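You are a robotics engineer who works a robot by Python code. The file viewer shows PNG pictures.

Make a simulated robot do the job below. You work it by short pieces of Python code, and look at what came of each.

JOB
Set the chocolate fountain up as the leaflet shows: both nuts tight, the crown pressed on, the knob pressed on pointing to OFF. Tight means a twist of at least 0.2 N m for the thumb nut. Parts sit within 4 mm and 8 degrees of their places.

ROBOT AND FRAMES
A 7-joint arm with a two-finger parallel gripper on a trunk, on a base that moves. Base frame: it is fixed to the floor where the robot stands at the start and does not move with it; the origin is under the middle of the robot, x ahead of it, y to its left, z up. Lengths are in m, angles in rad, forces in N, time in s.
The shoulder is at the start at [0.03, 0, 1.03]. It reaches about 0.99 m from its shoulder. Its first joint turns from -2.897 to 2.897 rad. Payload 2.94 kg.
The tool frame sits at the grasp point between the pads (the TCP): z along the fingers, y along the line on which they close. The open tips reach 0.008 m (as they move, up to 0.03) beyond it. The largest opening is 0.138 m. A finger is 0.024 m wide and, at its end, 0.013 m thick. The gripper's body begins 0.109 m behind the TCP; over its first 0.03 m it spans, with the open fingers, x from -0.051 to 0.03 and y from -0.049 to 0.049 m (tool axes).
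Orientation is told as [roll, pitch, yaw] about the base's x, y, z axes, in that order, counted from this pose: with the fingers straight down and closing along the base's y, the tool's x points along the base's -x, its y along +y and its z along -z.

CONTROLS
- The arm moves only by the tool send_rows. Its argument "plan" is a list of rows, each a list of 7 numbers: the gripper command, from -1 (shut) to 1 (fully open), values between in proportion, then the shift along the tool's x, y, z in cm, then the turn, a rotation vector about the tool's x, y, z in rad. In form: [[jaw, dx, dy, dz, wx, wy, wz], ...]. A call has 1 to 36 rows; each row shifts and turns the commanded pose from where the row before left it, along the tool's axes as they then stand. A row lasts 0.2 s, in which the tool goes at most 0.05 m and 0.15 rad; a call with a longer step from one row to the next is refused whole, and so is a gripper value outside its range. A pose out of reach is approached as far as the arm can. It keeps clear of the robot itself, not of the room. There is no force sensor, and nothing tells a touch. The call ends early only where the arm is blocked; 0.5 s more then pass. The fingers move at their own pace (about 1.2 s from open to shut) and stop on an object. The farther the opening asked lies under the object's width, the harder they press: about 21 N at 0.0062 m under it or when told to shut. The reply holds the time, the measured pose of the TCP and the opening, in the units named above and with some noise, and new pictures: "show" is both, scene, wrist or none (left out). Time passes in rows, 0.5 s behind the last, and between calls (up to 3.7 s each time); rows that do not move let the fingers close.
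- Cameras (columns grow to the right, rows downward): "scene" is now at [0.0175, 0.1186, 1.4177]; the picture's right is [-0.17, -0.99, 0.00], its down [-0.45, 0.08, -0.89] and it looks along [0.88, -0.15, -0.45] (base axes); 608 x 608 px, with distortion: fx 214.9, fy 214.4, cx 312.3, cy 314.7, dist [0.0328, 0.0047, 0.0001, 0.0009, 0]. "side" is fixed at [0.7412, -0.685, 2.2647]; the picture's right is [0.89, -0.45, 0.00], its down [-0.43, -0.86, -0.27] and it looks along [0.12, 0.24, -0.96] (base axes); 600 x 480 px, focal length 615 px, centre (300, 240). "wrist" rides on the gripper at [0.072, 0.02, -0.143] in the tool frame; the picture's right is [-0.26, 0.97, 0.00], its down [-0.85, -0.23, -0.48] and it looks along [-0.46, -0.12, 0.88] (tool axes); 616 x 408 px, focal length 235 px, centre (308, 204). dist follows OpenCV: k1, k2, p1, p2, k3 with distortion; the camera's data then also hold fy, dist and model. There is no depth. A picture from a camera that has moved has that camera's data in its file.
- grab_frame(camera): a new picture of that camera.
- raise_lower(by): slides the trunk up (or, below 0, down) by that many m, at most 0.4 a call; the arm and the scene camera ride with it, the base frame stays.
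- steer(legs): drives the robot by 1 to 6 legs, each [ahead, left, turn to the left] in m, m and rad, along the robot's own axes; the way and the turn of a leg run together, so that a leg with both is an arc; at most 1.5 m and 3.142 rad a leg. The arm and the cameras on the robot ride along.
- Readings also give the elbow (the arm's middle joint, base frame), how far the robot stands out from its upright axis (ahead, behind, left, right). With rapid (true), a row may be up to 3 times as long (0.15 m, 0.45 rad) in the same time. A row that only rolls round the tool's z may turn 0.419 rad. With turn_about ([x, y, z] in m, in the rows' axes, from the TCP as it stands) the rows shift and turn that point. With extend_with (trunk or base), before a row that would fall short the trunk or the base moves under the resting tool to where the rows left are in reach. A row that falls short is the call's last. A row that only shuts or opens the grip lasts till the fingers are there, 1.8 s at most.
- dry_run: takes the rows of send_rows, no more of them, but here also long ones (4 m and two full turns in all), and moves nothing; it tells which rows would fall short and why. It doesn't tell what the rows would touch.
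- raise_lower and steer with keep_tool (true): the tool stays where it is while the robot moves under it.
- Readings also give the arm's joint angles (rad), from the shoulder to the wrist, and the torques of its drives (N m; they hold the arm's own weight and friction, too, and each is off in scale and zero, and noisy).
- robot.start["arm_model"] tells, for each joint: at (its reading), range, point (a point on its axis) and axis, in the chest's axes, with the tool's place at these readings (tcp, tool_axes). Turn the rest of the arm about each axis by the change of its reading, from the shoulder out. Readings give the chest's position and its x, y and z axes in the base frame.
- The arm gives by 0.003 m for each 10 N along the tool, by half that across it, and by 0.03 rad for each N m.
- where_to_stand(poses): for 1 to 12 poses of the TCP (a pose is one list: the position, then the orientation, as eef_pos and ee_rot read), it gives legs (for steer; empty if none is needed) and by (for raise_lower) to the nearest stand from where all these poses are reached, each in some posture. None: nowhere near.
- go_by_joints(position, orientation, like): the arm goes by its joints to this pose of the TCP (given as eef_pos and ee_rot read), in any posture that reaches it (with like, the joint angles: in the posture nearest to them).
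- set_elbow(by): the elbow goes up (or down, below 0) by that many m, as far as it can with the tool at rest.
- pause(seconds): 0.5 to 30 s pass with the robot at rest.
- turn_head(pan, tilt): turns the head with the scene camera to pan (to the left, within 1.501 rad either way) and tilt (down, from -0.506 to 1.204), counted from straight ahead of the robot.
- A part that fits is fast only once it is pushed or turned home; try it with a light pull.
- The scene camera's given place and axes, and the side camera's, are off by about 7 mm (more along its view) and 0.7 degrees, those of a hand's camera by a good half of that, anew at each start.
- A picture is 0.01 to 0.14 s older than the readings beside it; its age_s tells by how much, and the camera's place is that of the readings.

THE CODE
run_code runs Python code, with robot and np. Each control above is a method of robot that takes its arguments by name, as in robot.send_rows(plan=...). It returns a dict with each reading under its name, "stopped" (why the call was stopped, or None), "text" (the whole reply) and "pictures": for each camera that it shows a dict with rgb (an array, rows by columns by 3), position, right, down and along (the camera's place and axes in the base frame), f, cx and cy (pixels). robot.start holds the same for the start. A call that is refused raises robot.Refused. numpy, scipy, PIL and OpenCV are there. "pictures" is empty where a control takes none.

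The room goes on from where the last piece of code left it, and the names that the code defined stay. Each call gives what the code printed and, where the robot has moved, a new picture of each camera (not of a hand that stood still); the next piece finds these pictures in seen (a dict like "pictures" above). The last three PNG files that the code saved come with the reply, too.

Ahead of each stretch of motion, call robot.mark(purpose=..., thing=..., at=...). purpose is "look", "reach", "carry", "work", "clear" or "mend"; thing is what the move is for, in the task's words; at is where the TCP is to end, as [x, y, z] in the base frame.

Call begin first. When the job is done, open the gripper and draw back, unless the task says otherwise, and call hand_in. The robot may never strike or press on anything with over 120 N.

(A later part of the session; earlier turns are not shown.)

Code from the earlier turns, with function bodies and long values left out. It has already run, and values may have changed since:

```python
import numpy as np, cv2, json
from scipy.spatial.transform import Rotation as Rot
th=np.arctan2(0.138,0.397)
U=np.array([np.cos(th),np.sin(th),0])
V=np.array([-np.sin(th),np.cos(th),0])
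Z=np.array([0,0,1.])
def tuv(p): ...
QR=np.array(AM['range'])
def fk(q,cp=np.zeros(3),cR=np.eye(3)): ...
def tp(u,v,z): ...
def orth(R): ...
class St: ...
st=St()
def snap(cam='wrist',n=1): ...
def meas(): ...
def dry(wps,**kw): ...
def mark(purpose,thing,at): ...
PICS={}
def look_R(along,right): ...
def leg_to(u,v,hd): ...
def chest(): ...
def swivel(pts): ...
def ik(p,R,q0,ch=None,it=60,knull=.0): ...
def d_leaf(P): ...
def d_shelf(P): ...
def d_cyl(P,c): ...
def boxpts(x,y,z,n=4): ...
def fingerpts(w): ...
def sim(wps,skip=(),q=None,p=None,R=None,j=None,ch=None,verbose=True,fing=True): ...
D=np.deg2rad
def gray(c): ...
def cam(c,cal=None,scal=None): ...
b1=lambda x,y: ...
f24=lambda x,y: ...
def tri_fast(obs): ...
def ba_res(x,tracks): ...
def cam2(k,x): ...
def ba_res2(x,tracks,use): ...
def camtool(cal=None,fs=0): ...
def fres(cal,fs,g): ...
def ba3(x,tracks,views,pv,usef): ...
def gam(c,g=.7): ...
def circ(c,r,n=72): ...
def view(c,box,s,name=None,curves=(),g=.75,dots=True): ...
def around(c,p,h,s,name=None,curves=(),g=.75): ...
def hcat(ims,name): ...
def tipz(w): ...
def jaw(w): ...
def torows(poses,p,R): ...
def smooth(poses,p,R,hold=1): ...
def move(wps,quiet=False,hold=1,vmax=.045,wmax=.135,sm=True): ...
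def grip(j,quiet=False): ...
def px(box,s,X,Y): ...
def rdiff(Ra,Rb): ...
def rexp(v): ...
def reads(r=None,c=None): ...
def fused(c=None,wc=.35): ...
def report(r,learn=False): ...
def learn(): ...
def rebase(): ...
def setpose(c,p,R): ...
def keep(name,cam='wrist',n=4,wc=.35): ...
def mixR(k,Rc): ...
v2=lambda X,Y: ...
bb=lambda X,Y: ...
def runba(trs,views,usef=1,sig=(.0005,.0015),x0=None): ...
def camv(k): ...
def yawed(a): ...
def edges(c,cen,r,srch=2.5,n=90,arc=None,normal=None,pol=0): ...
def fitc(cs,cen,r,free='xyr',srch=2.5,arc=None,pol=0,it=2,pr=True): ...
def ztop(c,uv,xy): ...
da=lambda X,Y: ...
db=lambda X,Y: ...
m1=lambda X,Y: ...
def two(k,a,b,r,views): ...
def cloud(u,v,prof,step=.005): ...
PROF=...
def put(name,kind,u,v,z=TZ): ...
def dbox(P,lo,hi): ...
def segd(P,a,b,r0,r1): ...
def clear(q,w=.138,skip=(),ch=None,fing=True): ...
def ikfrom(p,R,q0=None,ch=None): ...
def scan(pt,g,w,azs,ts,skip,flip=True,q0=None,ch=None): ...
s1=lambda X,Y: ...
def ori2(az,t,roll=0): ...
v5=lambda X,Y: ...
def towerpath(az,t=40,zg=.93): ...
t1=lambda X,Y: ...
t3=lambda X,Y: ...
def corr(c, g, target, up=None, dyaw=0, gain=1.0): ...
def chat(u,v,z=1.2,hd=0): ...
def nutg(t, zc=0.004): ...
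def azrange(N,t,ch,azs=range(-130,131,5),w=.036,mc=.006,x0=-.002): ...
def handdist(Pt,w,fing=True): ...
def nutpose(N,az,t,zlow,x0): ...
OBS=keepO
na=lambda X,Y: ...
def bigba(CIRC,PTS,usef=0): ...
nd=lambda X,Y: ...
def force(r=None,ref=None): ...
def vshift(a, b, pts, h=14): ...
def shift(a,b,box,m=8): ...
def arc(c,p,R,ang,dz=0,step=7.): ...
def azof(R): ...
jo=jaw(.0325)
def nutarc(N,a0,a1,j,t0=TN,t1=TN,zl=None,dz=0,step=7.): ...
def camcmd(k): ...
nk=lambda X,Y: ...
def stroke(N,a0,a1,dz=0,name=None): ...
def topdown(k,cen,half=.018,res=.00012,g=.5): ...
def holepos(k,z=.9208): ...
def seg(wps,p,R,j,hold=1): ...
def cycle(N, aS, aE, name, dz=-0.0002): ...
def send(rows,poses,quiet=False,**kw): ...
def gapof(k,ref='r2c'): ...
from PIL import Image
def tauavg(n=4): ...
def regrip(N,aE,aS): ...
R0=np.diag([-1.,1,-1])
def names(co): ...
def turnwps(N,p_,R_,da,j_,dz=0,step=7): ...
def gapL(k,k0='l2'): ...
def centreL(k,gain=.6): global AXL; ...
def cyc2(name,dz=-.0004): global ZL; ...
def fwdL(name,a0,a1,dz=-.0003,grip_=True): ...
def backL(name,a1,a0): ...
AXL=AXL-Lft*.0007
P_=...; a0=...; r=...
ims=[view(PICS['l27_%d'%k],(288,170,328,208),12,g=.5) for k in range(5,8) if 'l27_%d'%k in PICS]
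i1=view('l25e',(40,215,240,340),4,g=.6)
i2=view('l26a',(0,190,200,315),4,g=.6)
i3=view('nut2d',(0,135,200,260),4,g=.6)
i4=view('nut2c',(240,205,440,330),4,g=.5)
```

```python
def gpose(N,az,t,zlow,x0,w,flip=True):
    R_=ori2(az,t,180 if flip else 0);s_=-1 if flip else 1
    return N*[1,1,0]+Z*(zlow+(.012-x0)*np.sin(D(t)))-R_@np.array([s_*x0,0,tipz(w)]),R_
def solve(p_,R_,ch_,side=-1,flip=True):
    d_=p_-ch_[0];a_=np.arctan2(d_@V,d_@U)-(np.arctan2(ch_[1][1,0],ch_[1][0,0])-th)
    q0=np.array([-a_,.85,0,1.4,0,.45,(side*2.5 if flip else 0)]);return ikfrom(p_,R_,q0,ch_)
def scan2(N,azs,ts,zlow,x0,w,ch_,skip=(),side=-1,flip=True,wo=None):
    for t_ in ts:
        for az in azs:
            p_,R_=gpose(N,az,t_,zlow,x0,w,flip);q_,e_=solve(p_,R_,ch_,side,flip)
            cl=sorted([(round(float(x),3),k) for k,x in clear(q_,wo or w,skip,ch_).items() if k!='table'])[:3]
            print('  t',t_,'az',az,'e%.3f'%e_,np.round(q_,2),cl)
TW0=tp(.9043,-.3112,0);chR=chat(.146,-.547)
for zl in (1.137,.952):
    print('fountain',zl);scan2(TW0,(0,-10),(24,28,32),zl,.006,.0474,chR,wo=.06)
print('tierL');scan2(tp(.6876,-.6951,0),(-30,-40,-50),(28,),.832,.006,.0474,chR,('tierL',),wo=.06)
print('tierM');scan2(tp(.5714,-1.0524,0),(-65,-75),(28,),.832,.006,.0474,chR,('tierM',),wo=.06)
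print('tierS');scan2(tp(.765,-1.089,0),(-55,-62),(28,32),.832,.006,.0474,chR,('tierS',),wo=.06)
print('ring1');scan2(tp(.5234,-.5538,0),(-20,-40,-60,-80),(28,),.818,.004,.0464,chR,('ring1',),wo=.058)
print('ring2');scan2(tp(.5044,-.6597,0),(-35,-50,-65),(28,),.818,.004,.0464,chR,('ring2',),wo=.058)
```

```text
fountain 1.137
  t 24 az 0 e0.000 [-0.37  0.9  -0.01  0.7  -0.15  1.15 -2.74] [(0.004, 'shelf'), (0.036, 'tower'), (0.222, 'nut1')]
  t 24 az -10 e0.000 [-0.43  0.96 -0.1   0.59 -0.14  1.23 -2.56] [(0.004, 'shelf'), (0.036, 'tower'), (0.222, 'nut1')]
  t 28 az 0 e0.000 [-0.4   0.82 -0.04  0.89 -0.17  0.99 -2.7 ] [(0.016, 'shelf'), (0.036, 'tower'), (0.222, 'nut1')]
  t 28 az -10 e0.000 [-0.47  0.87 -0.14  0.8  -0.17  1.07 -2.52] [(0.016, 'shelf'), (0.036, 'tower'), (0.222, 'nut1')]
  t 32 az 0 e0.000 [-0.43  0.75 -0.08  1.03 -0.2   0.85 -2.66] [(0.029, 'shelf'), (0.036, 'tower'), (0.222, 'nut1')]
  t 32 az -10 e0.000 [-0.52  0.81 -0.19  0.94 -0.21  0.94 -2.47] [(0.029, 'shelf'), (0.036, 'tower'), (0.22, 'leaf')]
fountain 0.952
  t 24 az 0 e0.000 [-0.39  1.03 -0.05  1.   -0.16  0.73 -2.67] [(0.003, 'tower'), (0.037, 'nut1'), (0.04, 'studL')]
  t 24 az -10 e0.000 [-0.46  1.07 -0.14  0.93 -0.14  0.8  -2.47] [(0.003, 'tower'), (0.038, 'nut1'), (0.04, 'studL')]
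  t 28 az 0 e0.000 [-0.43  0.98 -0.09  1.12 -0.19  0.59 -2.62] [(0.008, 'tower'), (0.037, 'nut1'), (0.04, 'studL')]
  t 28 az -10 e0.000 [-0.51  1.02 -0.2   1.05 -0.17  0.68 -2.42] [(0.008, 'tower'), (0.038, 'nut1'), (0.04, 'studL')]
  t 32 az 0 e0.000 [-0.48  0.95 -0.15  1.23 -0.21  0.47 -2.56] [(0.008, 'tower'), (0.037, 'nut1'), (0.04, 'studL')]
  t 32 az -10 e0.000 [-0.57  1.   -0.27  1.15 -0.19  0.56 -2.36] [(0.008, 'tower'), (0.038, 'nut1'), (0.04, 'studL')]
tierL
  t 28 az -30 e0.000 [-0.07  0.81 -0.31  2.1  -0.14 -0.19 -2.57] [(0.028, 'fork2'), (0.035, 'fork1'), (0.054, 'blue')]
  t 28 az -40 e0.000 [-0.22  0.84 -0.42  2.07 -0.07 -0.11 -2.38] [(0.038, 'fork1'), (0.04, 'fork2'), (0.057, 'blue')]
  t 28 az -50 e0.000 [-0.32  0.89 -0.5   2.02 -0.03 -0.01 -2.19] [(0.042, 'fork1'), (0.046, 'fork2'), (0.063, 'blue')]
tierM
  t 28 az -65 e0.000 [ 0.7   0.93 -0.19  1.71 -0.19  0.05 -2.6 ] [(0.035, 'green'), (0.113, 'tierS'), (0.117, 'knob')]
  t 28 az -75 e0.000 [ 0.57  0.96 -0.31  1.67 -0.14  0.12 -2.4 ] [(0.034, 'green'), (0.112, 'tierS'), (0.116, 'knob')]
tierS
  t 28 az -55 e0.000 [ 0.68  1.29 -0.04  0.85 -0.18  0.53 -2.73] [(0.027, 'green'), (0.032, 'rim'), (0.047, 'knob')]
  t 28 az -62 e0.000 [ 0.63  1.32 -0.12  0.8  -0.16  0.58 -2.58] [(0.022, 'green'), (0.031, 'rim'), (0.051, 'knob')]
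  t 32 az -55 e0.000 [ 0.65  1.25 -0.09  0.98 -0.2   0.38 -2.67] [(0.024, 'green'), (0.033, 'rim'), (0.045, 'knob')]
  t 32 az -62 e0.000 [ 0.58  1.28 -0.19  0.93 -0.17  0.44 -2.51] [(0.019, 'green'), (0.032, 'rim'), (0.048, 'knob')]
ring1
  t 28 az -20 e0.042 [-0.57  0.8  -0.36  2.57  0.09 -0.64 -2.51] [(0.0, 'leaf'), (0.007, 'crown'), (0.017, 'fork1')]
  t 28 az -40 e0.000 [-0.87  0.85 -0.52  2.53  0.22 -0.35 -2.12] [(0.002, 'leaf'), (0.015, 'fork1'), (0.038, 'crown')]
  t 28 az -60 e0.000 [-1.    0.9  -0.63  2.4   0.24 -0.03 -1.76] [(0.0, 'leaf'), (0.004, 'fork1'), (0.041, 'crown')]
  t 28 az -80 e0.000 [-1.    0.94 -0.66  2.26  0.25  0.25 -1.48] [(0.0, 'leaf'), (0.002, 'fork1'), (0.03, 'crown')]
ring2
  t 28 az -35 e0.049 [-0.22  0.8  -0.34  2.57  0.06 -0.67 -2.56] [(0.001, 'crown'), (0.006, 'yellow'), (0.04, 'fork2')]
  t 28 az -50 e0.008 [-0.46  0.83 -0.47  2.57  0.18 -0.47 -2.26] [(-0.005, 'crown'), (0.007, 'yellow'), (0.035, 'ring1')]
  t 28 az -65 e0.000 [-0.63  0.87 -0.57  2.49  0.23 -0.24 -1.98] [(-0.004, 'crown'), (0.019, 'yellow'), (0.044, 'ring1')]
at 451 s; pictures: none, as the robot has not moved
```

```python
def best(N,azs,ts,zlow,x0,w,ch_,skip=(),wo=None,modes=((False,0),(True,-1),(True,1)),top=5):
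    for flip,side in modes:
        out=[]
        for t_ in ts:
            for az in azs:
                p_,R_=gpose(N,az,t_,zlow,x0,w,flip);q_,e_=solve(p_,R_,ch_,side,flip)
                mg=np.minimum(q_-QR[:,0],QR[:,1]-q_).min()
                if e_>5e-4 or mg<.04: continue
                cl=sorted([(round(float(x),3),k) for k,x in clear(q_,wo or w,skip,ch_).items() if k!='table'])[:2]
                out.append((cl[0][0],t_,az,cl,np.round(q_,2)))
        out.sort(key=lambda x:-x[0]);print(' flip',flip,side)
        for o in out[:top]: print('    t',o[1],'az',o[2],o[3],o[4])
S_=('tierL',)
print('ring1');best(tp(.5234,-.5538,0),range(-120,121,10),(26,),.818,.004,.0464,chR,('ring1','tierL'),wo=.057)
print('ring2');best(tp(.5044,-.6597,0),range(-120,121,10),(22,26),.818,.004,.0464,chR,('ring2','ring1','tierL'),wo=.057)
print('crown');best(tp(.5695,-.617,0),range(-120,121,10),(20,),.83,.002,.056,chR,('ring2','ring1','tierL','crown'),wo=.07)
print('white');best(tp(.8113,-.6818,0),range(-90,91,10),(20,),.818,.004,.0376,chR,('ring2','ring1','tierL','white'),wo=.05)
```

```text
ring1
 flip False 0
    t 26 az -40 [(0.004, 'leaf'), (0.015, 'fork1')] [-0.68  0.78 -0.37  2.52  0.44 -0.36  0.7 ]
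    t 26 az 90 [(0.002, 'fork1'), (0.003, 'crown')] [ 1.05  0.99  0.76  2.19 -0.56  0.42 -1.52]
    t 26 az -80 [(0.0, 'leaf'), (0.002, 'fork1')] [-1.01  0.95 -0.72  2.27  0.55  0.26  1.35]
    t 26 az -70 [(0.0, 'leaf'), (0.002, 'fork1')] [-0.99  0.91 -0.66  2.34  0.55  0.11  1.19]
    t 26 az -60 [(0.0, 'leaf'), (0.004, 'fork1')] [-0.92  0.86 -0.59  2.4   0.53 -0.04  1.03]
 flip True -1
    t 26 az -40 [(0.004, 'leaf'), (0.015, 'fork1')] [-0.81  0.82 -0.5   2.53  0.18 -0.33 -2.14]
    t 26 az -80 [(0.0, 'leaf'), (0.002, 'fork1')] [-0.94  0.91 -0.64  2.27  0.25  0.23 -1.51]
    t 26 az -70 [(0.0, 'leaf'), (0.002, 'fork1')] [-0.95  0.89 -0.62  2.34  0.23  0.1  -1.64]
    t 26 az -60 [(0.0, 'leaf'), (0.004, 'fork1')] [-0.94  0.87 -0.6   2.4   0.22 -0.04 -1.79]
    t 26 az -50 [(0.0, 'leaf'), (0.008, 'fork1')] [-0.89  0.85 -0.56  2.47  0.21 -0.18 -1.96]
 flip True 1
    t 26 az 90 [(0.002, 'fork1'), (0.003, 'crown')] [ 0.95  0.93  0.64  2.18 -0.27  0.38  1.37]
    t 26 az 100 [(-0.001, 'fork1'), (0.009, 'crown')] [ 0.91  0.94  0.65  2.12 -0.3   0.49  1.26]
    t 26 az 40 [(-0.003, 'crown'), (0.02, 'fork1')] [ 0.87  0.83  0.52  2.51 -0.19 -0.29  2.1 ]
    t 26 az 80 [(-0.003, 'crown'), (0.002, 'fork1')] [ 0.98  0.91  0.64  2.25 -0.25  0.26  1.48]
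    t 26 az 110 [(-0.003, 'fork1'), (0.014, 'crown')] [ 0.87  0.96  0.65  2.06 -0.34  0.59  1.16]
ring2
 flip False 0
    t 22 az 80 [(0.018, 'yellow'), (0.019, 'crown')] [ 1.26  0.95  0.72  2.17 -0.58  0.45 -1.56]
    t 26 az 80 [(0.015, 'yellow'), (0.02, 'crown')] [ 1.34  1.02  0.78  2.13 -0.57  0.51 -1.62]
    t 26 az 90 [(0.014, 'crown'), (0.018, 'yellow')] [ 1.31  1.05  0.79  2.07 -0.59  0.63 -1.74]
    t 22 az 70 [(0.012, 'yellow'), (0.025, 'crown')] [ 1.26  0.92  0.69  2.23 -0.55  0.34 -1.43]
    t 22 az 90 [(0.012, 'crown'), (0.019, 'fork2')] [ 1.24  0.98  0.75  2.12 -0.6   0.56 -1.69]
 flip True -1
    t 22 az -120 [(0.011, 'fork1'), (0.014, 'crown')] [-0.49  0.89 -0.6   2.16  0.32  0.43 -1.32]
    t 22 az -110 [(0.007, 'crown'), (0.008, 'fork1')] [-0.51  0.87 -0.59  2.21  0.28  0.33 -1.43]
    t 22 az -100 [(-0.0, 'crown'), (0.003, 'fork1')] [-0.52  0.85 -0.58  2.27  0.25  0.22 -1.55]
    t 22 az -60 [(-0.002, 'crown'), (0.015, 'yellow')] [-0.39  0.77 -0.46  2.49  0.12 -0.24 -2.14]
    t 26 az -120 [(-0.002, 'fork1'), (0.011, 'crown')] [-0.57  0.94 -0.65  2.12  0.3   0.49 -1.26]
 flip True 1
    t 22 az 80 [(0.018, 'yellow'), (0.019, 'crown')] [ 1.15  0.88  0.6   2.17 -0.3   0.4   1.34]
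    t 26 az 80 [(0.015, 'yellow'), (0.02, 'crown')] [ 1.23  0.94  0.64  2.13 -0.29  0.46  1.28]
    t 26 az 90 [(0.014, 'crown'), (0.018, 'yellow')] [ 1.19  0.96  0.65  2.07 -0.33  0.57  1.18]
    t 22 az 70 [(0.012, 'yellow'), (0.025, 'crown')] [ 1.17  0.86  0.59  2.23 -0.27  0.3   1.45]
    t 22 az 90 [(0.012, 'crown'), (0.019, 'fork2')] [ 1.12  0.9   0.6   2.11 -0.34  0.5   1.23]
crown
 flip False 0
    t 20 az 40 [(0.028, 'fork1'), (0.037, 'fork2')] [ 0.86  0.76  0.49  2.3  -0.36  0.02 -0.85]
    t 20 az 50 [(0.024, 'fork2'), (0.035, 'fork1')] [ 0.93  0.8   0.56  2.25 -0.4   0.13 -1.01]
    t 20 az 30 [(0.02, 'fork1'), (0.041, 'fork2')] [ 0.76  0.72  0.41  2.34 -0.31 -0.08 -0.68]
    t 20 az 80 [(0.017, 'fork2'), (0.05, 'blue')] [ 1.02  0.92  0.7   2.07 -0.49  0.46 -1.45]
    t 20 az 20 [(0.014, 'fork1'), (0.046, 'fork2')] [ 0.63  0.69  0.31  2.38 -0.25 -0.17 -0.51]
 flip True -1
    t 20 az -10 [(0.005, 'fork1'), (0.04, 'yellow')] [ 0.05  0.66 -0.13  2.44 -0.23 -0.31 -2.87]
    t 20 az -20 [(0.003, 'fork1'), (0.042, 'yellow')] [-0.1   0.67 -0.23  2.43 -0.15 -0.28 -2.7 ]
    t 20 az -30 [(-0.0, 'fork1'), (0.045, 'blue')] [-0.23  0.69 -0.31  2.41 -0.08 -0.24 -2.52]
    t 20 az -40 [(-0.003, 'fork1'), (0.041, 'blue')] [-0.35  0.71 -0.38  2.38 -0.02 -0.17 -2.34]
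    t 20 az -50 [(-0.005, 'fork1'), (0.032, 'leaf')] [-0.43  0.73 -0.44  2.34  0.03 -0.08 -2.17]
 flip True 1
    t 20 az 40 [(0.028, 'fork1'), (0.037, 'fork2')] [ 0.85  0.76  0.48  2.3  -0.07  0.02  2.01]
    t 20 az 50 [(0.024, 'fork2'), (0.035, 'fork1')] [ 0.89  0.78  0.52  2.24 -0.11  0.12  1.86]
    t 20 az 30 [(0.02, 'fork1'), (0.041, 'fork2')] [ 0.79  0.73  0.44  2.34 -0.03 -0.08  2.17]
    t 20 az 20 [(0.014, 'fork1'), (0.046, 'fork2')] [ 0.7   0.71  0.38  2.38  0.02 -0.16  2.34]
    t 20 az 10 [(0.01, 'fork1'), (0.046, 'yellow')] [ 0.59  0.69  0.31  2.41  0.07 -0.24  2.52]
white
 flip False 0
    t 20 az 0 [(0.013, 'rim'), (0.055, 'red')] [ 0.34  0.99  0.13  1.53 -0.06  0.29 -0.23]
    t 20 az -10 [(0.007, 'rim'), (0.053, 'red')] [ 0.23  0.98  0.02  1.54 -0.01  0.27 -0.04]
    t 20 az 10 [(0.007, 'rim'), (0.058, 'red')] [ 0.44  1.02  0.24  1.5  -0.1   0.33 -0.42]
    t 20 az -20 [(0.002, 'rim'), (0.054, 'red')] [ 0.12  0.99 -0.09  1.53  0.04  0.28  0.15]
    t 20 az 20 [(0.002, 'rim'), (0.06, 'red')] [ 0.52  1.05  0.33  1.46 -0.15  0.4  -0.61]
 flip True -1
    t 20 az -20 [(0.002, 'rim'), (0.054, 'red')] [ 0.19  0.99  0.    1.53 -0.21  0.28 -2.78]
    t 20 az -30 [(-0.001, 'rim'), (0.056, 'red')] [ 0.09  1.   -0.1   1.51 -0.16  0.32 -2.6 ]
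    t 20 az -90 [(-0.004, 'rim'), (0.074, 'red')] [-0.17  1.23 -0.45  1.09  0.09  0.86 -1.62]
    t 20 az -40 [(-0.004, 'rim'), (0.062, 'red')] [ 0.    1.02 -0.19  1.48 -0.12  0.37 -2.42]
    t 20 az -80 [(-0.005, 'rim'), (0.078, 'red')] [-0.17  1.18 -0.41  1.19  0.05  0.75 -1.77]
 flip True 1
    t 20 az 0 [(0.013, 'rim'), (0.055, 'red')] [0.27 0.99 0.04 1.53 0.2  0.29 2.71]
    t 20 az -10 [(0.007, 'rim'), (0.053, 'red')] [ 0.17  0.99 -0.07  1.54  0.25  0.28  2.9 ]
    t 20 az 10 [(0.007, 'rim'), (0.058, 'red')] [0.37 1.01 0.13 1.5  0.15 0.33 2.52]
    t 20 az 20 [(0.002, 'rim'), (0.06, 'red')] [0.45 1.03 0.22 1.46 0.1  0.4  2.35]
    t 20 az 30 [(-0.001, 'rim'), (0.061, 'red')] [0.51 1.07 0.28 1.4  0.06 0.48 2.18]
at 451 s; pictures: none, as the robot has not moved
```

```python
def row(N,az,t_,zlow,x0,w,ch_,skip,wo,flip,side):
    p_,R_=gpose(N,az,t_,zlow,x0,w,flip);q_,e_=solve(p_,R_,ch_,side,flip)
    cl=sorted([(round(float(x),3),k) for k,x in clear(q_,wo,skip,ch_).items() if k!='table'])[:3]
    print('   az',az,'t',t_,'e%.3f'%e_,np.round(q_,2),cl)
for vs,zs in ((-.60,1.2),(-.60,1.23),(-.64,1.23)):
    ch_=chat(.146,vs,zs);print('stand',vs,zs)
    for az in (-20,-10,0,10,20): row(tp(.5234,-.5538,0),az,26,.818,.004,.0464,ch_,('ring1','tierL'),.054,False,0)
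    print('  fountain hover / low')
    for t_ in (26,30): row(TW0,24,t_,1.122,.004,.0464,ch_,(),.0464,False,0)
    row(TW0,24,26,.985,.004,.0464,ch_,(),.056,False,0)
    row(TW0,24,30,1.137,.006,.0474,ch_,(),.0474,False,0)
    row(TW0,24,30,.952,.006,.0474,ch_,(),.056,False,0)
```

```text
stand -0.6 1.2
   az -20 t 26 e0.004 [-0.64  0.75 -0.25  2.57  0.33 -0.5   0.51] [(0.008, 'leaf'), (0.024, 'fork1'), (0.025, 'crown')]
   az -10 t 26 e0.028 [-0.46  0.74 -0.15  2.57  0.22 -0.6   0.33] [(0.002, 'leaf'), (0.007, 'crown'), (0.021, 'fork1')]
   az 0 t 26 e0.042 [-0.27  0.73 -0.06  2.57  0.1  -0.66  0.14] [(-0.003, 'crown'), (0.005, 'leaf'), (0.012, 'fork1')]
   az 10 t 26 e0.045 [-0.08  0.73  0.02  2.57 -0.03 -0.68 -0.05] [(-0.008, 'crown'), (0.01, 'leaf'), (0.015, 'fork1')]
   az 20 t 26 e0.036 [ 0.11  0.74  0.11  2.57 -0.16 -0.64 -0.24] [(-0.007, 'crown'), (0.016, 'fork1'), (0.017, 'leaf')]
  fountain hover / low
   az 24 t 26 e0.000 [-0.36  0.9   0.03  0.76 -0.    1.02 -0.05] [(0.022, 'tower'), (0.045, 'shelf'), (0.189, 'leaf')]
   az 24 t 30 e0.000 [-0.35  0.82  0.03  0.94  0.    0.86 -0.05] [(0.022, 'tower'), (0.056, 'shelf'), (0.177, 'leaf')]
   az 24 t 26 e0.000 [-0.35  0.99  0.03  0.99 -0.    0.71 -0.05] [(0.009, 'tower'), (0.07, 'nut1'), (0.072, 'studR')]
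   az 24 t 30 e0.000 [-0.35  0.82  0.03  0.89  0.    0.9  -0.05] [(0.032, 'tower'), (0.047, 'shelf'), (0.19, 'leaf')]
   az 24 t 30 e0.000 [-0.35  0.99  0.04  1.12 -0.01  0.51 -0.05] [(0.005, 'tower'), (0.037, 'nut1'), (0.041, 'studR')]
stand -0.6 1.23
   az -20 t 26 e0.000 [-0.59  0.86 -0.19  2.53  0.34 -0.58  0.51] [(0.009, 'leaf'), (0.026, 'fork1'), (0.027, 'crown')]
   az -10 t 26 e0.000 [-0.43  0.86 -0.11  2.56  0.23 -0.69  0.34] [(0.011, 'leaf'), (0.021, 'crown'), (0.031, 'fork1')]
   az 0 t 26 e0.012 [-0.26  0.86 -0.05  2.57  0.1  -0.75  0.15] [(0.007, 'crown'), (0.011, 'leaf'), (0.029, 'fork1')]
   az 10 t 26 e0.015 [-0.09  0.86  0.02  2.57 -0.03 -0.76 -0.05] [(-0.001, 'crown'), (0.013, 'leaf'), (0.025, 'fork1')]
   az 20 t 26 e0.007 [ 0.08  0.86  0.08  2.57 -0.16 -0.72 -0.25] [(-0.001, 'crown'), (0.016, 'leaf'), (0.026, 'fork1')]
  fountain hover / low
   az 24 t 26 e0.000 [-0.36  0.91  0.03  0.84 -0.    0.94 -0.05] [(0.022, 'tower'), (0.045, 'shelf'), (0.189, 'leaf')]
   az 24 t 30 e0.000 [-0.35  0.83  0.03  1.    0.    0.79 -0.05] [(0.022, 'tower'), (0.056, 'shelf'), (0.177, 'leaf')]
   az 24 t 26 e0.000 [-0.35  1.03  0.03  1.   -0.01  0.66 -0.05] [(0.009, 'tower'), (0.07, 'nut1'), (0.072, 'studR')]
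   az 24 t 30 e0.000 [-0.35  0.83  0.03  0.96  0.    0.83 -0.05] [(0.032, 'tower'), (0.047, 'shelf'), (0.19, 'leaf')]
   az 24 t 30 e0.000 [-0.35  1.04  0.04  1.12 -0.01  0.46 -0.05] [(0.005, 'tower'), (0.037, 'nut1'), (0.041, 'studR')]
stand -0.64 1.23
   az -20 t 26 e0.000 [-0.79  0.87 -0.26  2.48  0.4  -0.48  0.61] [(0.009, 'leaf'), (0.026, 'fork1'), (0.027, 'crown')]
   az -10 t 26 e0.000 [-0.64  0.86 -0.17  2.52  0.3  -0.6   0.44] [(0.011, 'leaf'), (0.021, 'crown'), (0.031, 'fork1')]
   az 0 t 26 e0.000 [-0.47  0.86 -0.09  2.55  0.18 -0.69  0.26] [(0.014, 'leaf'), (0.015, 'crown'), (0.037, 'fork1')]
   az 10 t 26 e0.001 [-0.31  0.86 -0.02  2.57  0.05 -0.73  0.07] [(0.008, 'crown'), (0.014, 'leaf'), (0.035, 'fork1')]
   az 20 t 26 e0.000 [-0.14  0.86  0.04  2.57 -0.08 -0.73 -0.12] [(0.004, 'crown'), (0.018, 'leaf'), (0.031, 'fork1')]
  fountain hover / low
   az 24 t 26 e0.000 [-0.43  0.98 -0.    0.69 -0.    1.01  0.01] [(0.022, 'tower'), (0.045, 'shelf'), (0.189, 'leaf')]
   az 24 t 30 e0.000 [-0.43  0.89 -0.    0.89 -0.    0.84  0.01] [(0.022, 'tower'), (0.056, 'shelf'), (0.177, 'leaf')]
   az 24 t 26 e0.000 [-0.43  1.09 -0.    0.88 -0.    0.72  0.01] [(0.009, 'tower'), (0.07, 'nut1'), (0.072, 'studR')]
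   az 24 t 30 e0.000 [-0.43  0.9  -0.    0.84 -0.    0.88  0.01] [(0.032, 'tower'), (0.047, 'shelf'), (0.19, 'leaf')]
   az 24 t 30 e0.000 [-0.43  1.09 -0.    1.02 -0.    0.52  0.01] [(0.005, 'tower'), (0.037, 'nut1'), (0.041, 'studR')]
at 451 s; pictures: none, as the robot has not moved
```

```python
chR=chat(.146,-.63,1.228);M0=((False,0),)
print('tierL');best(tp(.6876,-.6951,0),range(-60,91,10),(30,),.832,.006,.0474,chR,('tierL',),wo=.06,modes=M0,top=8)
print('tierM');best(tp(.5714,-1.0524,0),range(-90,31,10),(30,),.832,.006,.0474,chR,('tierM',),wo=.06,modes=M0)
print('tierS');best(tp(.765,-1.089,0),range(-90,31,10),(30,),.832,.006,.0474,chR,('tierS','tierM'),wo=.06,modes=M0)
print('ring2');best(tp(.5044,-.6597,0),range(-120,121,10),(24,),.818,.004,.0464,chR,('ring2','ring1','tierL'),wo=.055,modes=M0)
print('crown');best(tp(.5695,-.617,0),range(-120,121,10),(26,),.83,.002,.056,chR,('ring2','ring1','tierL','crown'),wo=.07,modes=M0)
print('white');best(tp(.8113,-.6818,0),range(-90,91,10),(26,),.818,.004,.0376,chR,('ring2','ring1','tierL','white'),wo=.05,modes=M0,top=3)
OBS['nut2']=cloud(0.9052,-0.2557,[(.013,.905),(.013,.916),(0,.916)],.005)
Rc=ori2(-10,30)
wps=[(st.p-st.R[:,2]*.03+Z*.02,st.R,jo),(tp(.80,-.20,1.03),ori2(-25,32),jaw(.05)),(tp(.775,-.20,1.09),Rc,jaw(.062))]
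q=sim(wps,skip=('studL',))
for v_ in np.arange(-.13,-.64,-.05):
    print(round(v_,3),sorted([(round(float(x),3),k) for k,x in clear(q,.062,(),chat(.146,v_)).items()])[:3])
```

```text
tierL
 flip False 0
    t 30 az 90 [(0.049, 'fork2'), (0.063, 'white')] [ 0.92  1.28  0.82  1.49 -0.43  0.85 -1.73]
    t 30 az 80 [(0.044, 'fork2'), (0.062, 'white')] [ 0.96  1.24  0.8   1.6  -0.42  0.71 -1.59]
    t 30 az 70 [(0.034, 'fork2'), (0.063, 'white')] [ 0.98  1.2   0.78  1.7  -0.41  0.56 -1.44]
    t 30 az -30 [(0.026, 'fork1'), (0.028, 'fork2')] [-0.32  0.89 -0.33  2.12  0.26 -0.27  0.42]
    t 30 az 60 [(0.021, 'fork2'), (0.063, 'crown')] [ 0.99  1.16  0.75  1.8  -0.41  0.4  -1.28]
    t 30 az -60 [(0.015, 'fork1'), (0.031, 'leaf')] [-0.69  1.07 -0.67  1.93  0.4   0.17  1.01]
    t 30 az -20 [(0.013, 'fork2'), (0.052, 'blue')] [-0.13  0.86 -0.18  2.16  0.15 -0.35  0.24]
    t 30 az 50 [(0.005, 'fork2'), (0.059, 'crown')] [ 0.97  1.1   0.7   1.89 -0.4   0.24 -1.1 ]
tierM
 flip False 0
    t 30 az 0 [(0.068, 'green'), (0.137, 'tierS')] [ 1.52  1.11  0.64  1.75 -0.32  0.2  -0.94]
    t 30 az -10 [(0.065, 'green'), (0.134, 'knob')] [ 1.44  1.04  0.54  1.83 -0.3   0.06 -0.74]
    t 30 az 10 [(0.062, 'green'), (0.131, 'tierS')] [ 1.56  1.17  0.7   1.66 -0.33  0.36 -1.13]
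    t 30 az -20 [(0.059, 'green'), (0.128, 'knob')] [ 1.31  0.98  0.42  1.89 -0.25 -0.07 -0.53]
    t 30 az 20 [(0.056, 'green'), (0.124, 'tierS')] [ 1.57  1.22  0.75  1.56 -0.34  0.52 -1.31]
tierS
 flip False 0
    t 30 az -40 [(0.035, 'green'), (0.037, 'knob')] [ 0.63  1.16 -0.04  1.26  0.02  0.2   0.05]
    t 30 az -30 [(0.031, 'knob'), (0.041, 'green')] [ 0.77  1.17  0.13  1.25 -0.04  0.21 -0.19]
    t 30 az -50 [(0.029, 'green'), (0.034, 'rim')] [ 0.49  1.18 -0.2   1.23  0.07  0.23  0.28]
    t 30 az -20 [(0.026, 'knob'), (0.046, 'green')] [ 0.9   1.21  0.29  1.21 -0.09  0.27 -0.43]
    t 30 az 10 [(0.024, 'knob'), (0.029, 'green')] [ 1.07  1.4   0.6   0.89 -0.17  0.68 -1.08]
ring2
 flip False 0
    t 24 az 80 [(0.016, 'yellow'), (0.02, 'crown')] [ 1.04  0.99  0.63  2.26 -0.62  0.23 -1.38]
    t 24 az 90 [(0.013, 'crown'), (0.018, 'yellow')] [ 1.05  1.02  0.67  2.2  -0.64  0.36 -1.52]
    t 24 az 70 [(0.01, 'yellow'), (0.026, 'crown')] [ 1.01  0.95  0.57  2.32 -0.61  0.09 -1.24]
    t 24 az 100 [(0.006, 'fork2'), (0.007, 'crown')] [ 1.03  1.05  0.7   2.14 -0.65  0.47 -1.65]
    t 24 az 60 [(0.005, 'yellow'), (0.032, 'crown')] [ 0.96  0.91  0.5   2.38 -0.59 -0.05 -1.09]
crown
 flip False 0
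    t 26 az 40 [(0.029, 'fork1'), (0.036, 'fork2')] [ 0.61  0.84  0.38  2.39 -0.41 -0.29 -0.68]
    t 26 az 50 [(0.024, 'fork2'), (0.036, 'fork1')] [ 0.75  0.89  0.49  2.33 -0.47 -0.15 -0.85]
    t 26 az 30 [(0.022, 'fork1'), (0.04, 'fork2')] [ 0.46  0.81  0.27  2.43 -0.32 -0.42 -0.51]
    t 26 az 20 [(0.015, 'fork1'), (0.046, 'fork2')] [ 0.29  0.8   0.17  2.47 -0.22 -0.52 -0.33]
    t 26 az 10 [(0.012, 'fork1'), (0.043, 'yellow')] [ 0.11  0.79  0.07  2.49 -0.1  -0.58 -0.15]
white
 flip False 0
    t 26 az 0 [(0.014, 'rim'), (0.054, 'red')] [ 0.15  1.01  0.07  1.67 -0.04  0.01 -0.09]
    t 26 az -10 [(0.008, 'rim'), (0.051, 'red')] [-0.    1.01 -0.08  1.67  0.04  0.01  0.11]
    t 26 az 10 [(0.008, 'rim'), (0.053, 'fork2')] [ 0.3   1.03  0.21  1.65 -0.11  0.05 -0.3 ]
n 14 ikerr 0.0000 q [-0.54  0.54 -0.83  1.83  0.8   0.5  -0.56] limit margin 0.71 clear [((0.006, 0), 'nut2'), ((0.015, 0), 'bowl'), ((0.018, 0), 'flange'), ((0.021, 0), 'tower'), ((0.031, 9), 'leaf'), ((0.05, 0), 'motor')]
-0.13 [(0.079, 'leaf'), (0.107, 'tower'), (0.145, 'bowl')]
-0.18 [(0.079, 'leaf'), (0.09, 'tower'), (0.142, 'bowl')]
-0.23 [(0.079, 'leaf'), (0.083, 'tower'), (0.141, 'bowl')]
-0.28 [(0.074, 'tower'), (0.079, 'leaf'), (0.141, 'bowl')]
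-0.33 [(0.079, 'leaf'), (0.087, 'tower'), (0.142, 'bowl')]
-0.38 [(0.079, 'leaf'), (0.118, 'tower'), (0.146, 'bowl')]
-0.43 [(0.079, 'leaf'), (0.157, 'tower'), (0.159, 'bowl')]
-0.48 [(0.079, 'leaf'), (0.178, 'fork1'), (0.182, 'bowl')]
-0.53 [(0.093, 'leaf'), (0.178, 'fork1'), (0.2, 'shelf')]
-0.58 [(0.126, 'leaf'), (0.182, 'fork1'), (0.2, 'shelf')]
-0.63 [(0.168, 'leaf'), (0.184, 'fork2'), (0.197, 'fork1')]
at 451 s; pictures: none, as the robot has not moved
```

```python
robot.mark(purpose='clear',thing='left thumb nut',at=[float(x) for x in wps[-1][0]])
grip(jo,quiet=True)
wps=[(st.p-st.R[:,2]*.03+Z*.02,st.R,jo),(tp(.81,-.20,1.03),ori2(-25,32),jaw(.05)),(tp(.785,-.20,1.09),ori2(-5,30),jaw(.062))]
move(wps);keep('trav1',n=6)
gL=gpose(tp(.6876,-.6951,0),75,30,.832,.006,.0474,False)
robot.mark(purpose='reach',thing='large tier',at=[float(x) for x in gL[0]])
r=robot.steer(legs=[leg_to(.145,-.63,th)]);st.last=r;print(r['stopped'],r['robot x, y, heading'],tuv(np.array(r['chest position'])),r['trunk travel left (down, up)'])
r=robot.raise_lower(by=.027);st.last=r;print(r['stopped'],tuv(np.array(r['chest position'])),r['trunk travel left (down, up)'])
rebase();print(tuv(st.p),azof(st.R),r['joint angles'])
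keep('trav2',n=8);keep('D5','side',n=8)
view('trav2',(0,0,616,408),2.2,'w.png',[circ(tp(.6876,-.6951,.8407),.0237),circ(tp(.5234,-.5538,.83),.0232),circ(tp(.5044,-.6597,.83),.0232),circ(tp(.8113,-.6818,.826),.0188),circ(tp(.5695,-.617,.85),.029)],g=.7);
```

```text
t 454.3 tcp [ 0.7839 -0.2008  1.0903] err mm [-1.1 -0.8  0.3] rot mrad [ 4. -1. -2.] w 0.0622 
  q [-0.463, 0.548, -0.77, 1.794, 0.852, 0.532, -0.698] tau [-0.5, -12.63, -3.99, -7.23, 0.08, -0.38, 0.08] chest z 1.1993
None [0.3416, -0.5453, 0.328] [ 0.1429 -0.628   1.1993] [-0.42, 0.034]
None [ 0.1436 -0.6284  1.2273] [-0.447, 0.007]
[ 0.7834 -0.7043  1.1162] -5.213824329501941 [-0.461, 0.552, -0.768, 1.794, 0.855, 0.531, -0.7]
at 460 s; pictures: scene, wrist, side, w.png
```

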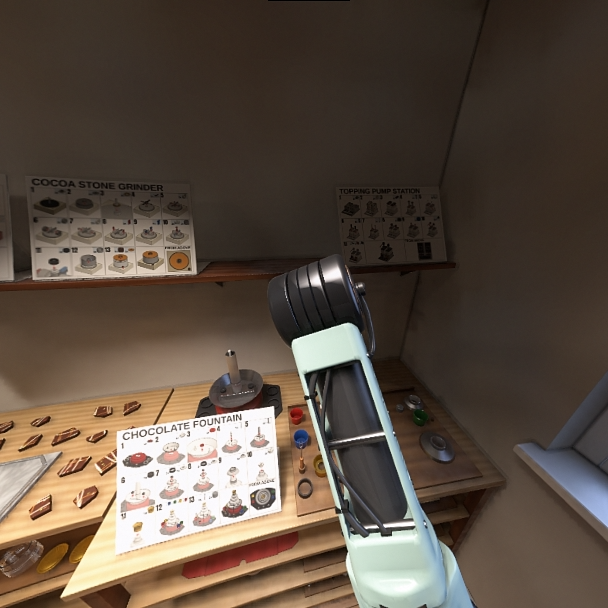

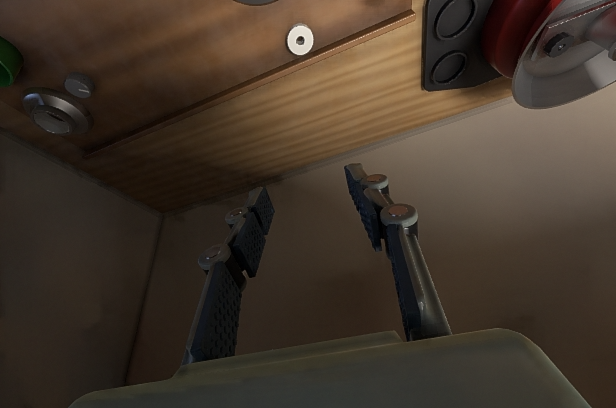

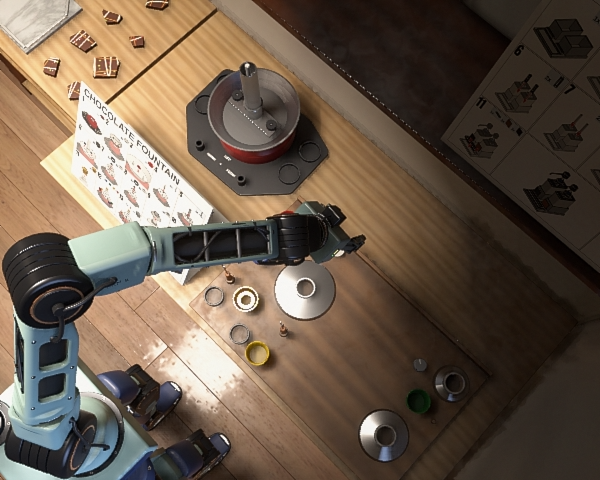

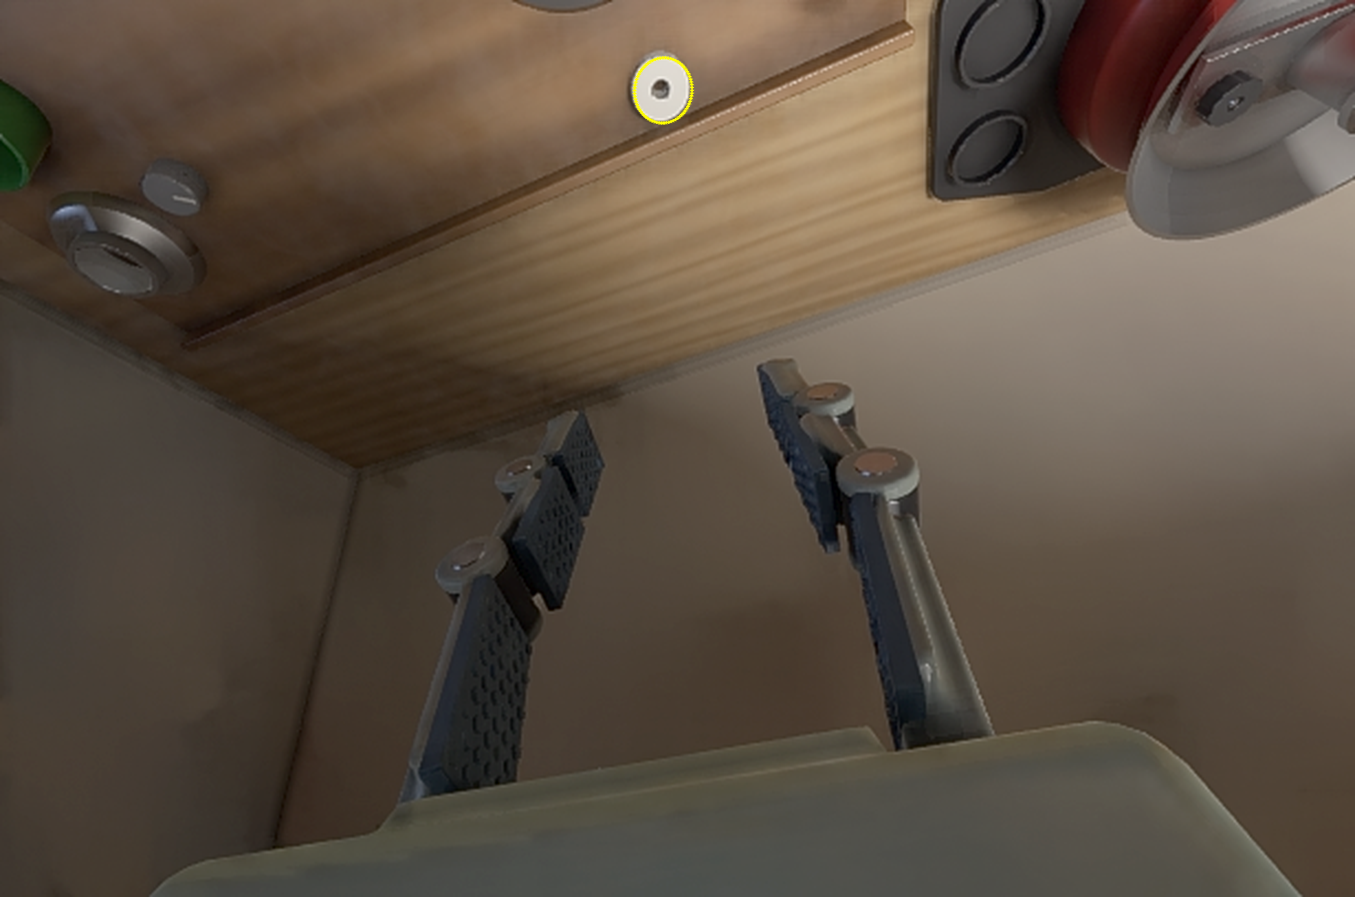

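```python
def R2rpy(R_): return [float(x) for x in Rot.from_matrix(R_@R0.T).as_euler('xyz')]
print(R2rpy(st.R),st.last['ee_rot'])
hpL=gL[0]+Z*.075
qL,e_=solve(hpL,gL[1],chest(),0,False);print(np.round(qL,2),e_)
qn=np.array(st.last['joint angles'])
for s_ in np.linspace(0,1,9):
    q_=qn+(qL-qn)*s_;t_,Rt,_,_=fk(q_,*chest());print(round(s_,2),np.round(tuv(t_),3),sorted([(round(float(x),3),k) for k,x in clear(q_,.062).items()])[:2])
```

```text
[0.00502971199440061, -0.5216296591204772, 0.2334494161254953] [0.004, -0.521, 0.235]
[ 1.    1.07  0.85  1.69 -0.31  0.72 -1.52] 6.691471820025974e-06
0.0 [ 0.785 -0.704  1.116] [(0.185, 'shelf'), (0.193, 'leaf')]
0.12 [ 0.758 -0.71   1.047] [(0.155, 'fork2'), (0.178, 'tierL')]
0.25 [ 0.727 -0.712  0.989] [(0.111, 'fork2'), (0.115, 'tierL')]
0.38 [ 0.698 -0.708  0.943] [(0.072, 'tierL'), (0.076, 'fork2')]
0.5 [ 0.674 -0.7    0.912] [(0.037, 'tierL'), (0.051, 'fork2')]
0.62 [ 0.659 -0.691  0.896] [(0.016, 'tierL'), (0.035, 'fork2')]
0.75 [ 0.657 -0.685  0.896] [(0.019, 'tierL'), (0.023, 'fork2')]
0.88 [ 0.667 -0.688  0.91 ] [(0.029, 'fork2'), (0.032, 'tierL')]
1.0 [ 0.685 -0.704  0.939] [(0.037, 'fork2'), (0.066, 'tierL')]
at 460 s; pictures: none, as the robot has not moved
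```

```python
pm_,Rm_=gpose(tp(.70,-.705,0),55,30,1.02,.006,.0474,False)
qL,e_=solve(pm_,Rm_,chest(),0,False);print(np.round(qL,2),e_)
mn=1
for s_ in np.linspace(0,1,9):
    q_=qn+(qL-qn)*s_;t_,Rt,_,_=fk(q_,*chest());cl=sorted([(round(float(x),3),k) for k,x in clear(q_,.062).items()])[:2];mn=min(mn,cl[0][0]);print(round(s_,2),np.round(tuv(t_),3),cl)
wps=[(gL[0]+Z*.09,gL[1],jaw(.062)),(gL[0]+Z*.035,gL[1],None,.025)]
sim(wps,q=qL,p=pm_,R=Rm_,j=jaw(.062))
if mn>.05:
    r=robot.go_by_joints(position=[float(x) for x in pm_],orientation=R2rpy(Rm_),like=[float(x) for x in qL]);st.last=r
    print(r['stopped'],r['t'],r['joint angles'],np.round(tuv(np.array(r['eef_pos'])-pm_)*1e3,1),r['chest position'])
    keep('tl0',n=6,wc=0)
    st.p,st.R=pm_,Rm_;st.n=2;learn()
    move(wps);learn();keep('tl1',n=8)
    fitc('tl1',tp(.6876,-.6951,.8407),.0237,'xy',srch=3)
    around('tl1',tp(.6876,-.6951,.83),110,5,'w.png',[circ(tp(.6876,-.6951,.8407),.0237),circ(tp(.6876,-.6951,.8307),.0237),circ(tp(.6876,-.6951,.8107),.077)],g=.7);
```

```text
[ 1.07  0.74  0.89  1.83 -0.07  0.65 -1.28] 3.7289826974556707e-06
0.0 [ 0.785 -0.704  1.116] [(0.185, 'shelf'), (0.193, 'leaf')]
0.12 [ 0.761 -0.709  1.064] [(0.166, 'fork2'), (0.19, 'leaf')]
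0.25 [ 0.736 -0.71   1.024] [(0.136, 'fork2'), (0.153, 'tierL')]
0.38 [ 0.715 -0.706  0.996] [(0.114, 'fork2'), (0.125, 'tierL')]
0.5 [ 0.699 -0.7    0.982] [(0.098, 'fork2'), (0.107, 'tierL')]
0.62 [ 0.689 -0.695  0.982] [(0.088, 'fork2'), (0.104, 'tierL')]
0.75 [ 0.686 -0.694  0.993] [(0.084, 'fork2'), (0.115, 'tierL')]
0.88 [ 0.689 -0.699  1.017] [(0.085, 'fork2'), (0.133, 'fork1')]
1.0 [ 0.694 -0.713  1.052] [(0.095, 'fork2'), (0.154, 'fork1')]
n 8 ikerr 0.0000 q [ 0.95  1.12  0.77  1.67 -0.29  0.66 -1.57] limit margin 0.76 clear [((0.027, 7), 'tierL'), ((0.037, 5), 'fork2')]
None 463.9 [1.058, 0.738, 0.878, 1.827, -0.065, 0.653, -1.285] [ 0.5 -0.3 -0.4] [0.3419, -0.5464, 1.2269]
t 466.0 tcp [ 0.6849 -0.7039  0.8986] err mm [-0.2  0.6 -0.2] rot mrad [ 4.  1. -1.] w 0.0622 
  q [0.948, 1.121, 0.768, 1.669, -0.272, 0.661, -1.583] tau [-0.16, -16.42, 6.96, -3.04, 0.33, 0.24, 0.09] chest z 1.2269
circle [ 0.6885 -0.6942  0.8407] r 0.0237 inl 55/82
box (np.int64(189), np.int64(35)) s 5
at 466 s; pictures: scene, wrist, side, w.png
```

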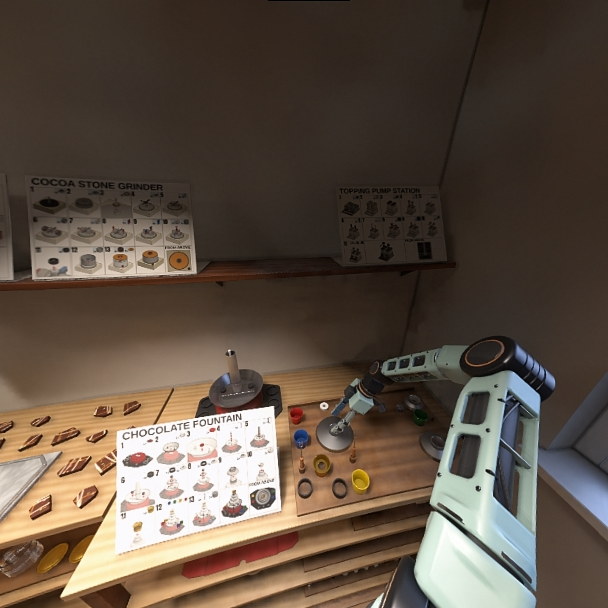

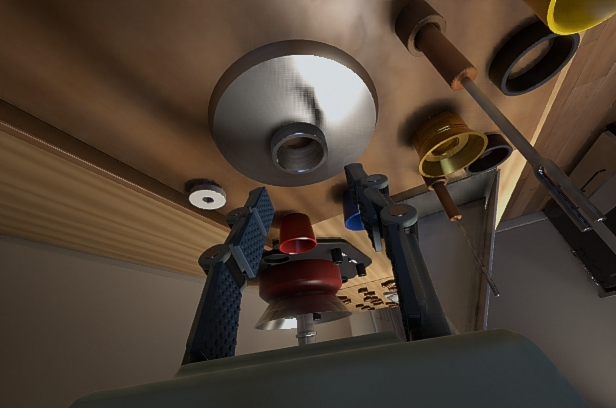

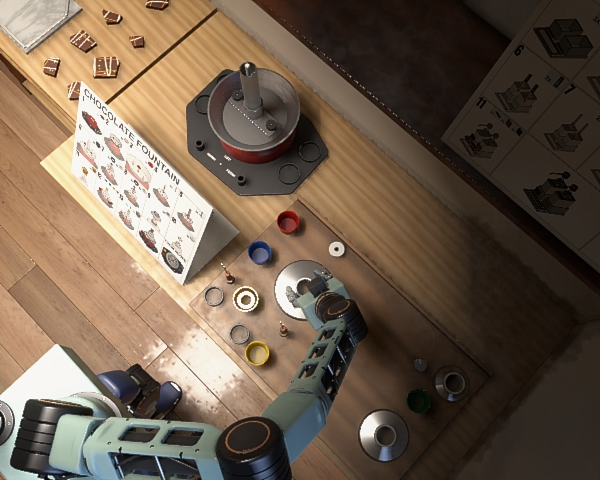

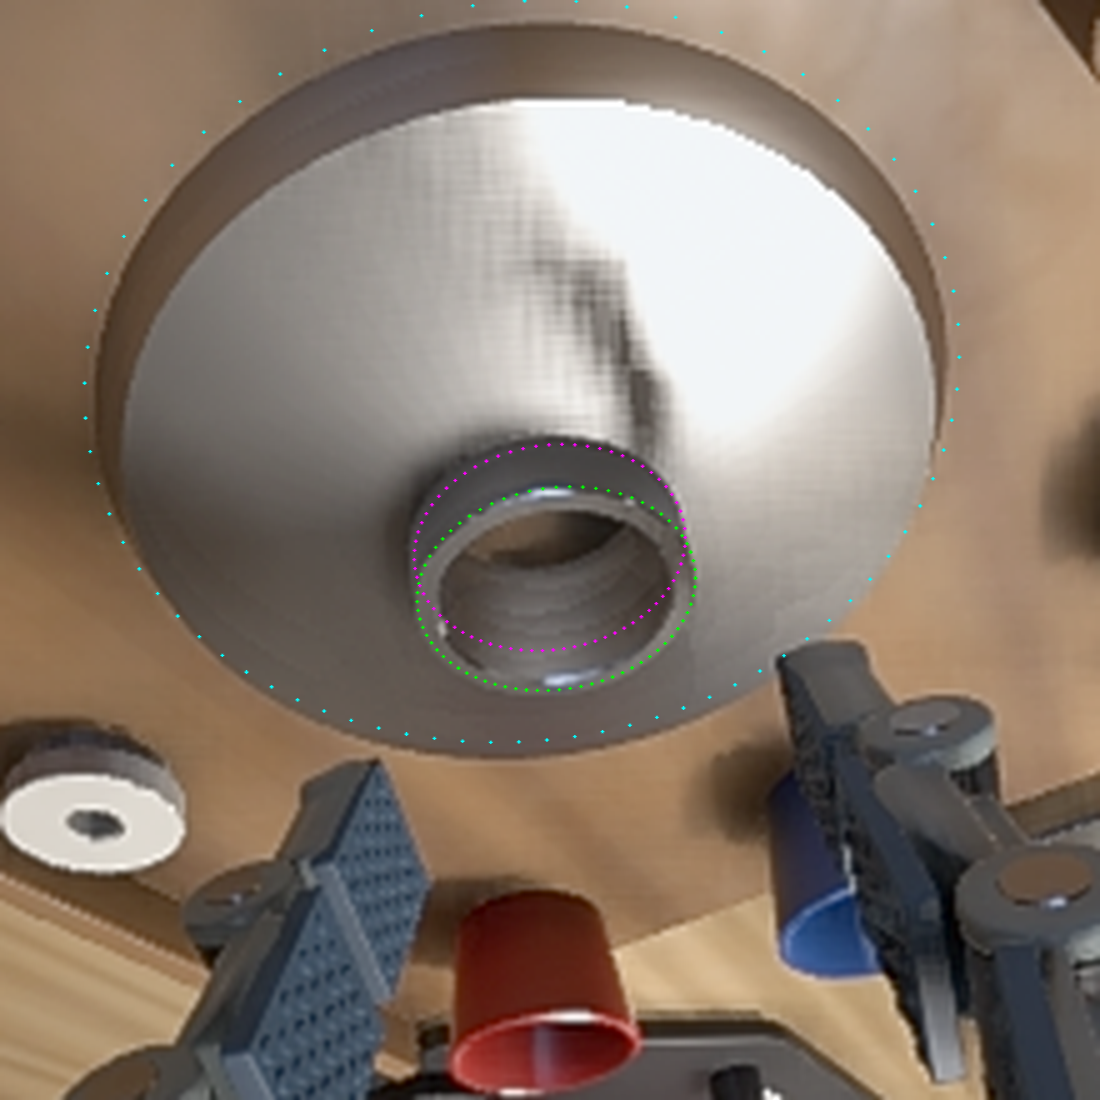

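```python
cL,_=fitc('tl1',tp(.6885,-.6942,.8407),.0237,'xy',srch=2)
sk,rs=fitc('tl1',cL*[1,1,0]+Z*.819,.073,'xyr',srch=5,it=3,arc=[(190,320)])
for z0,r0,arc_,nm in ((.819,.073,[(170,340)],'skirt top edge'),(.811,.075,[(190,320)],'skirt foot'),(.829,.0237,[(200,310)],'collar base'),(.815,.0205,[(45,105)],'bore bottom')):
    print(nm,end=' ');fitc('tl1',cL*[1,1,0]+Z*z0,r0,'zr' if r0>.05 else 'z',srch=4,it=3,arc=arc_)
fitc('tl1',cL,.0205,'r',srch=1.2)
fitc(['tl1'],cL*[1,1,0]+Z*.819,.073,'xyz',srch=3,it=3)
around('tl1',tp(.55,-.62,.84),75,7,'w.png',[circ(tp(.5234,-.5538,.83),.0232),circ(tp(.5044,-.6597,.83),.0232),circ(tp(.5695,-.617,.85),.029),tp(.5794,-.5494,.88)],g=.6);
around('tl1',cL,45,12,'w2.png',[circ(cL,.0237),circ(cL,.0205),circ(cL-Z*.012,.0237),circ(cL-Z*.026,.0205)],g=.6);
```

```text
circle [ 0.6885 -0.6942  0.8407] r 0.0237 inl 59/82
circle [ 0.6889 -0.6928  0.819 ] r 0.0716 inl 31/31
skirt top edge circle [ 0.6885 -0.6942  0.8203] r 0.0708 inl 38/41
skirt foot circle [ 0.6885 -0.6942  0.8105] r 0.0757 inl 32/32
collar base circle [ 0.6885 -0.6942  0.8268] r 0.0237 inl 23/24
bore bottom circle [ 0.6885 -0.6942  0.8104] r 0.0205 inl 13/15
circle [ 0.6885 -0.6942  0.8407] r 0.0205 inl 64/83
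circle [ 0.6903 -0.6898  0.8146] r 0.0730 inl 81/87
box (np.int64(397), np.int64(63)) s 7
box (np.int64(255), np.int64(110)) s 12
at 466 s; pictures: w.png, w2.png
```

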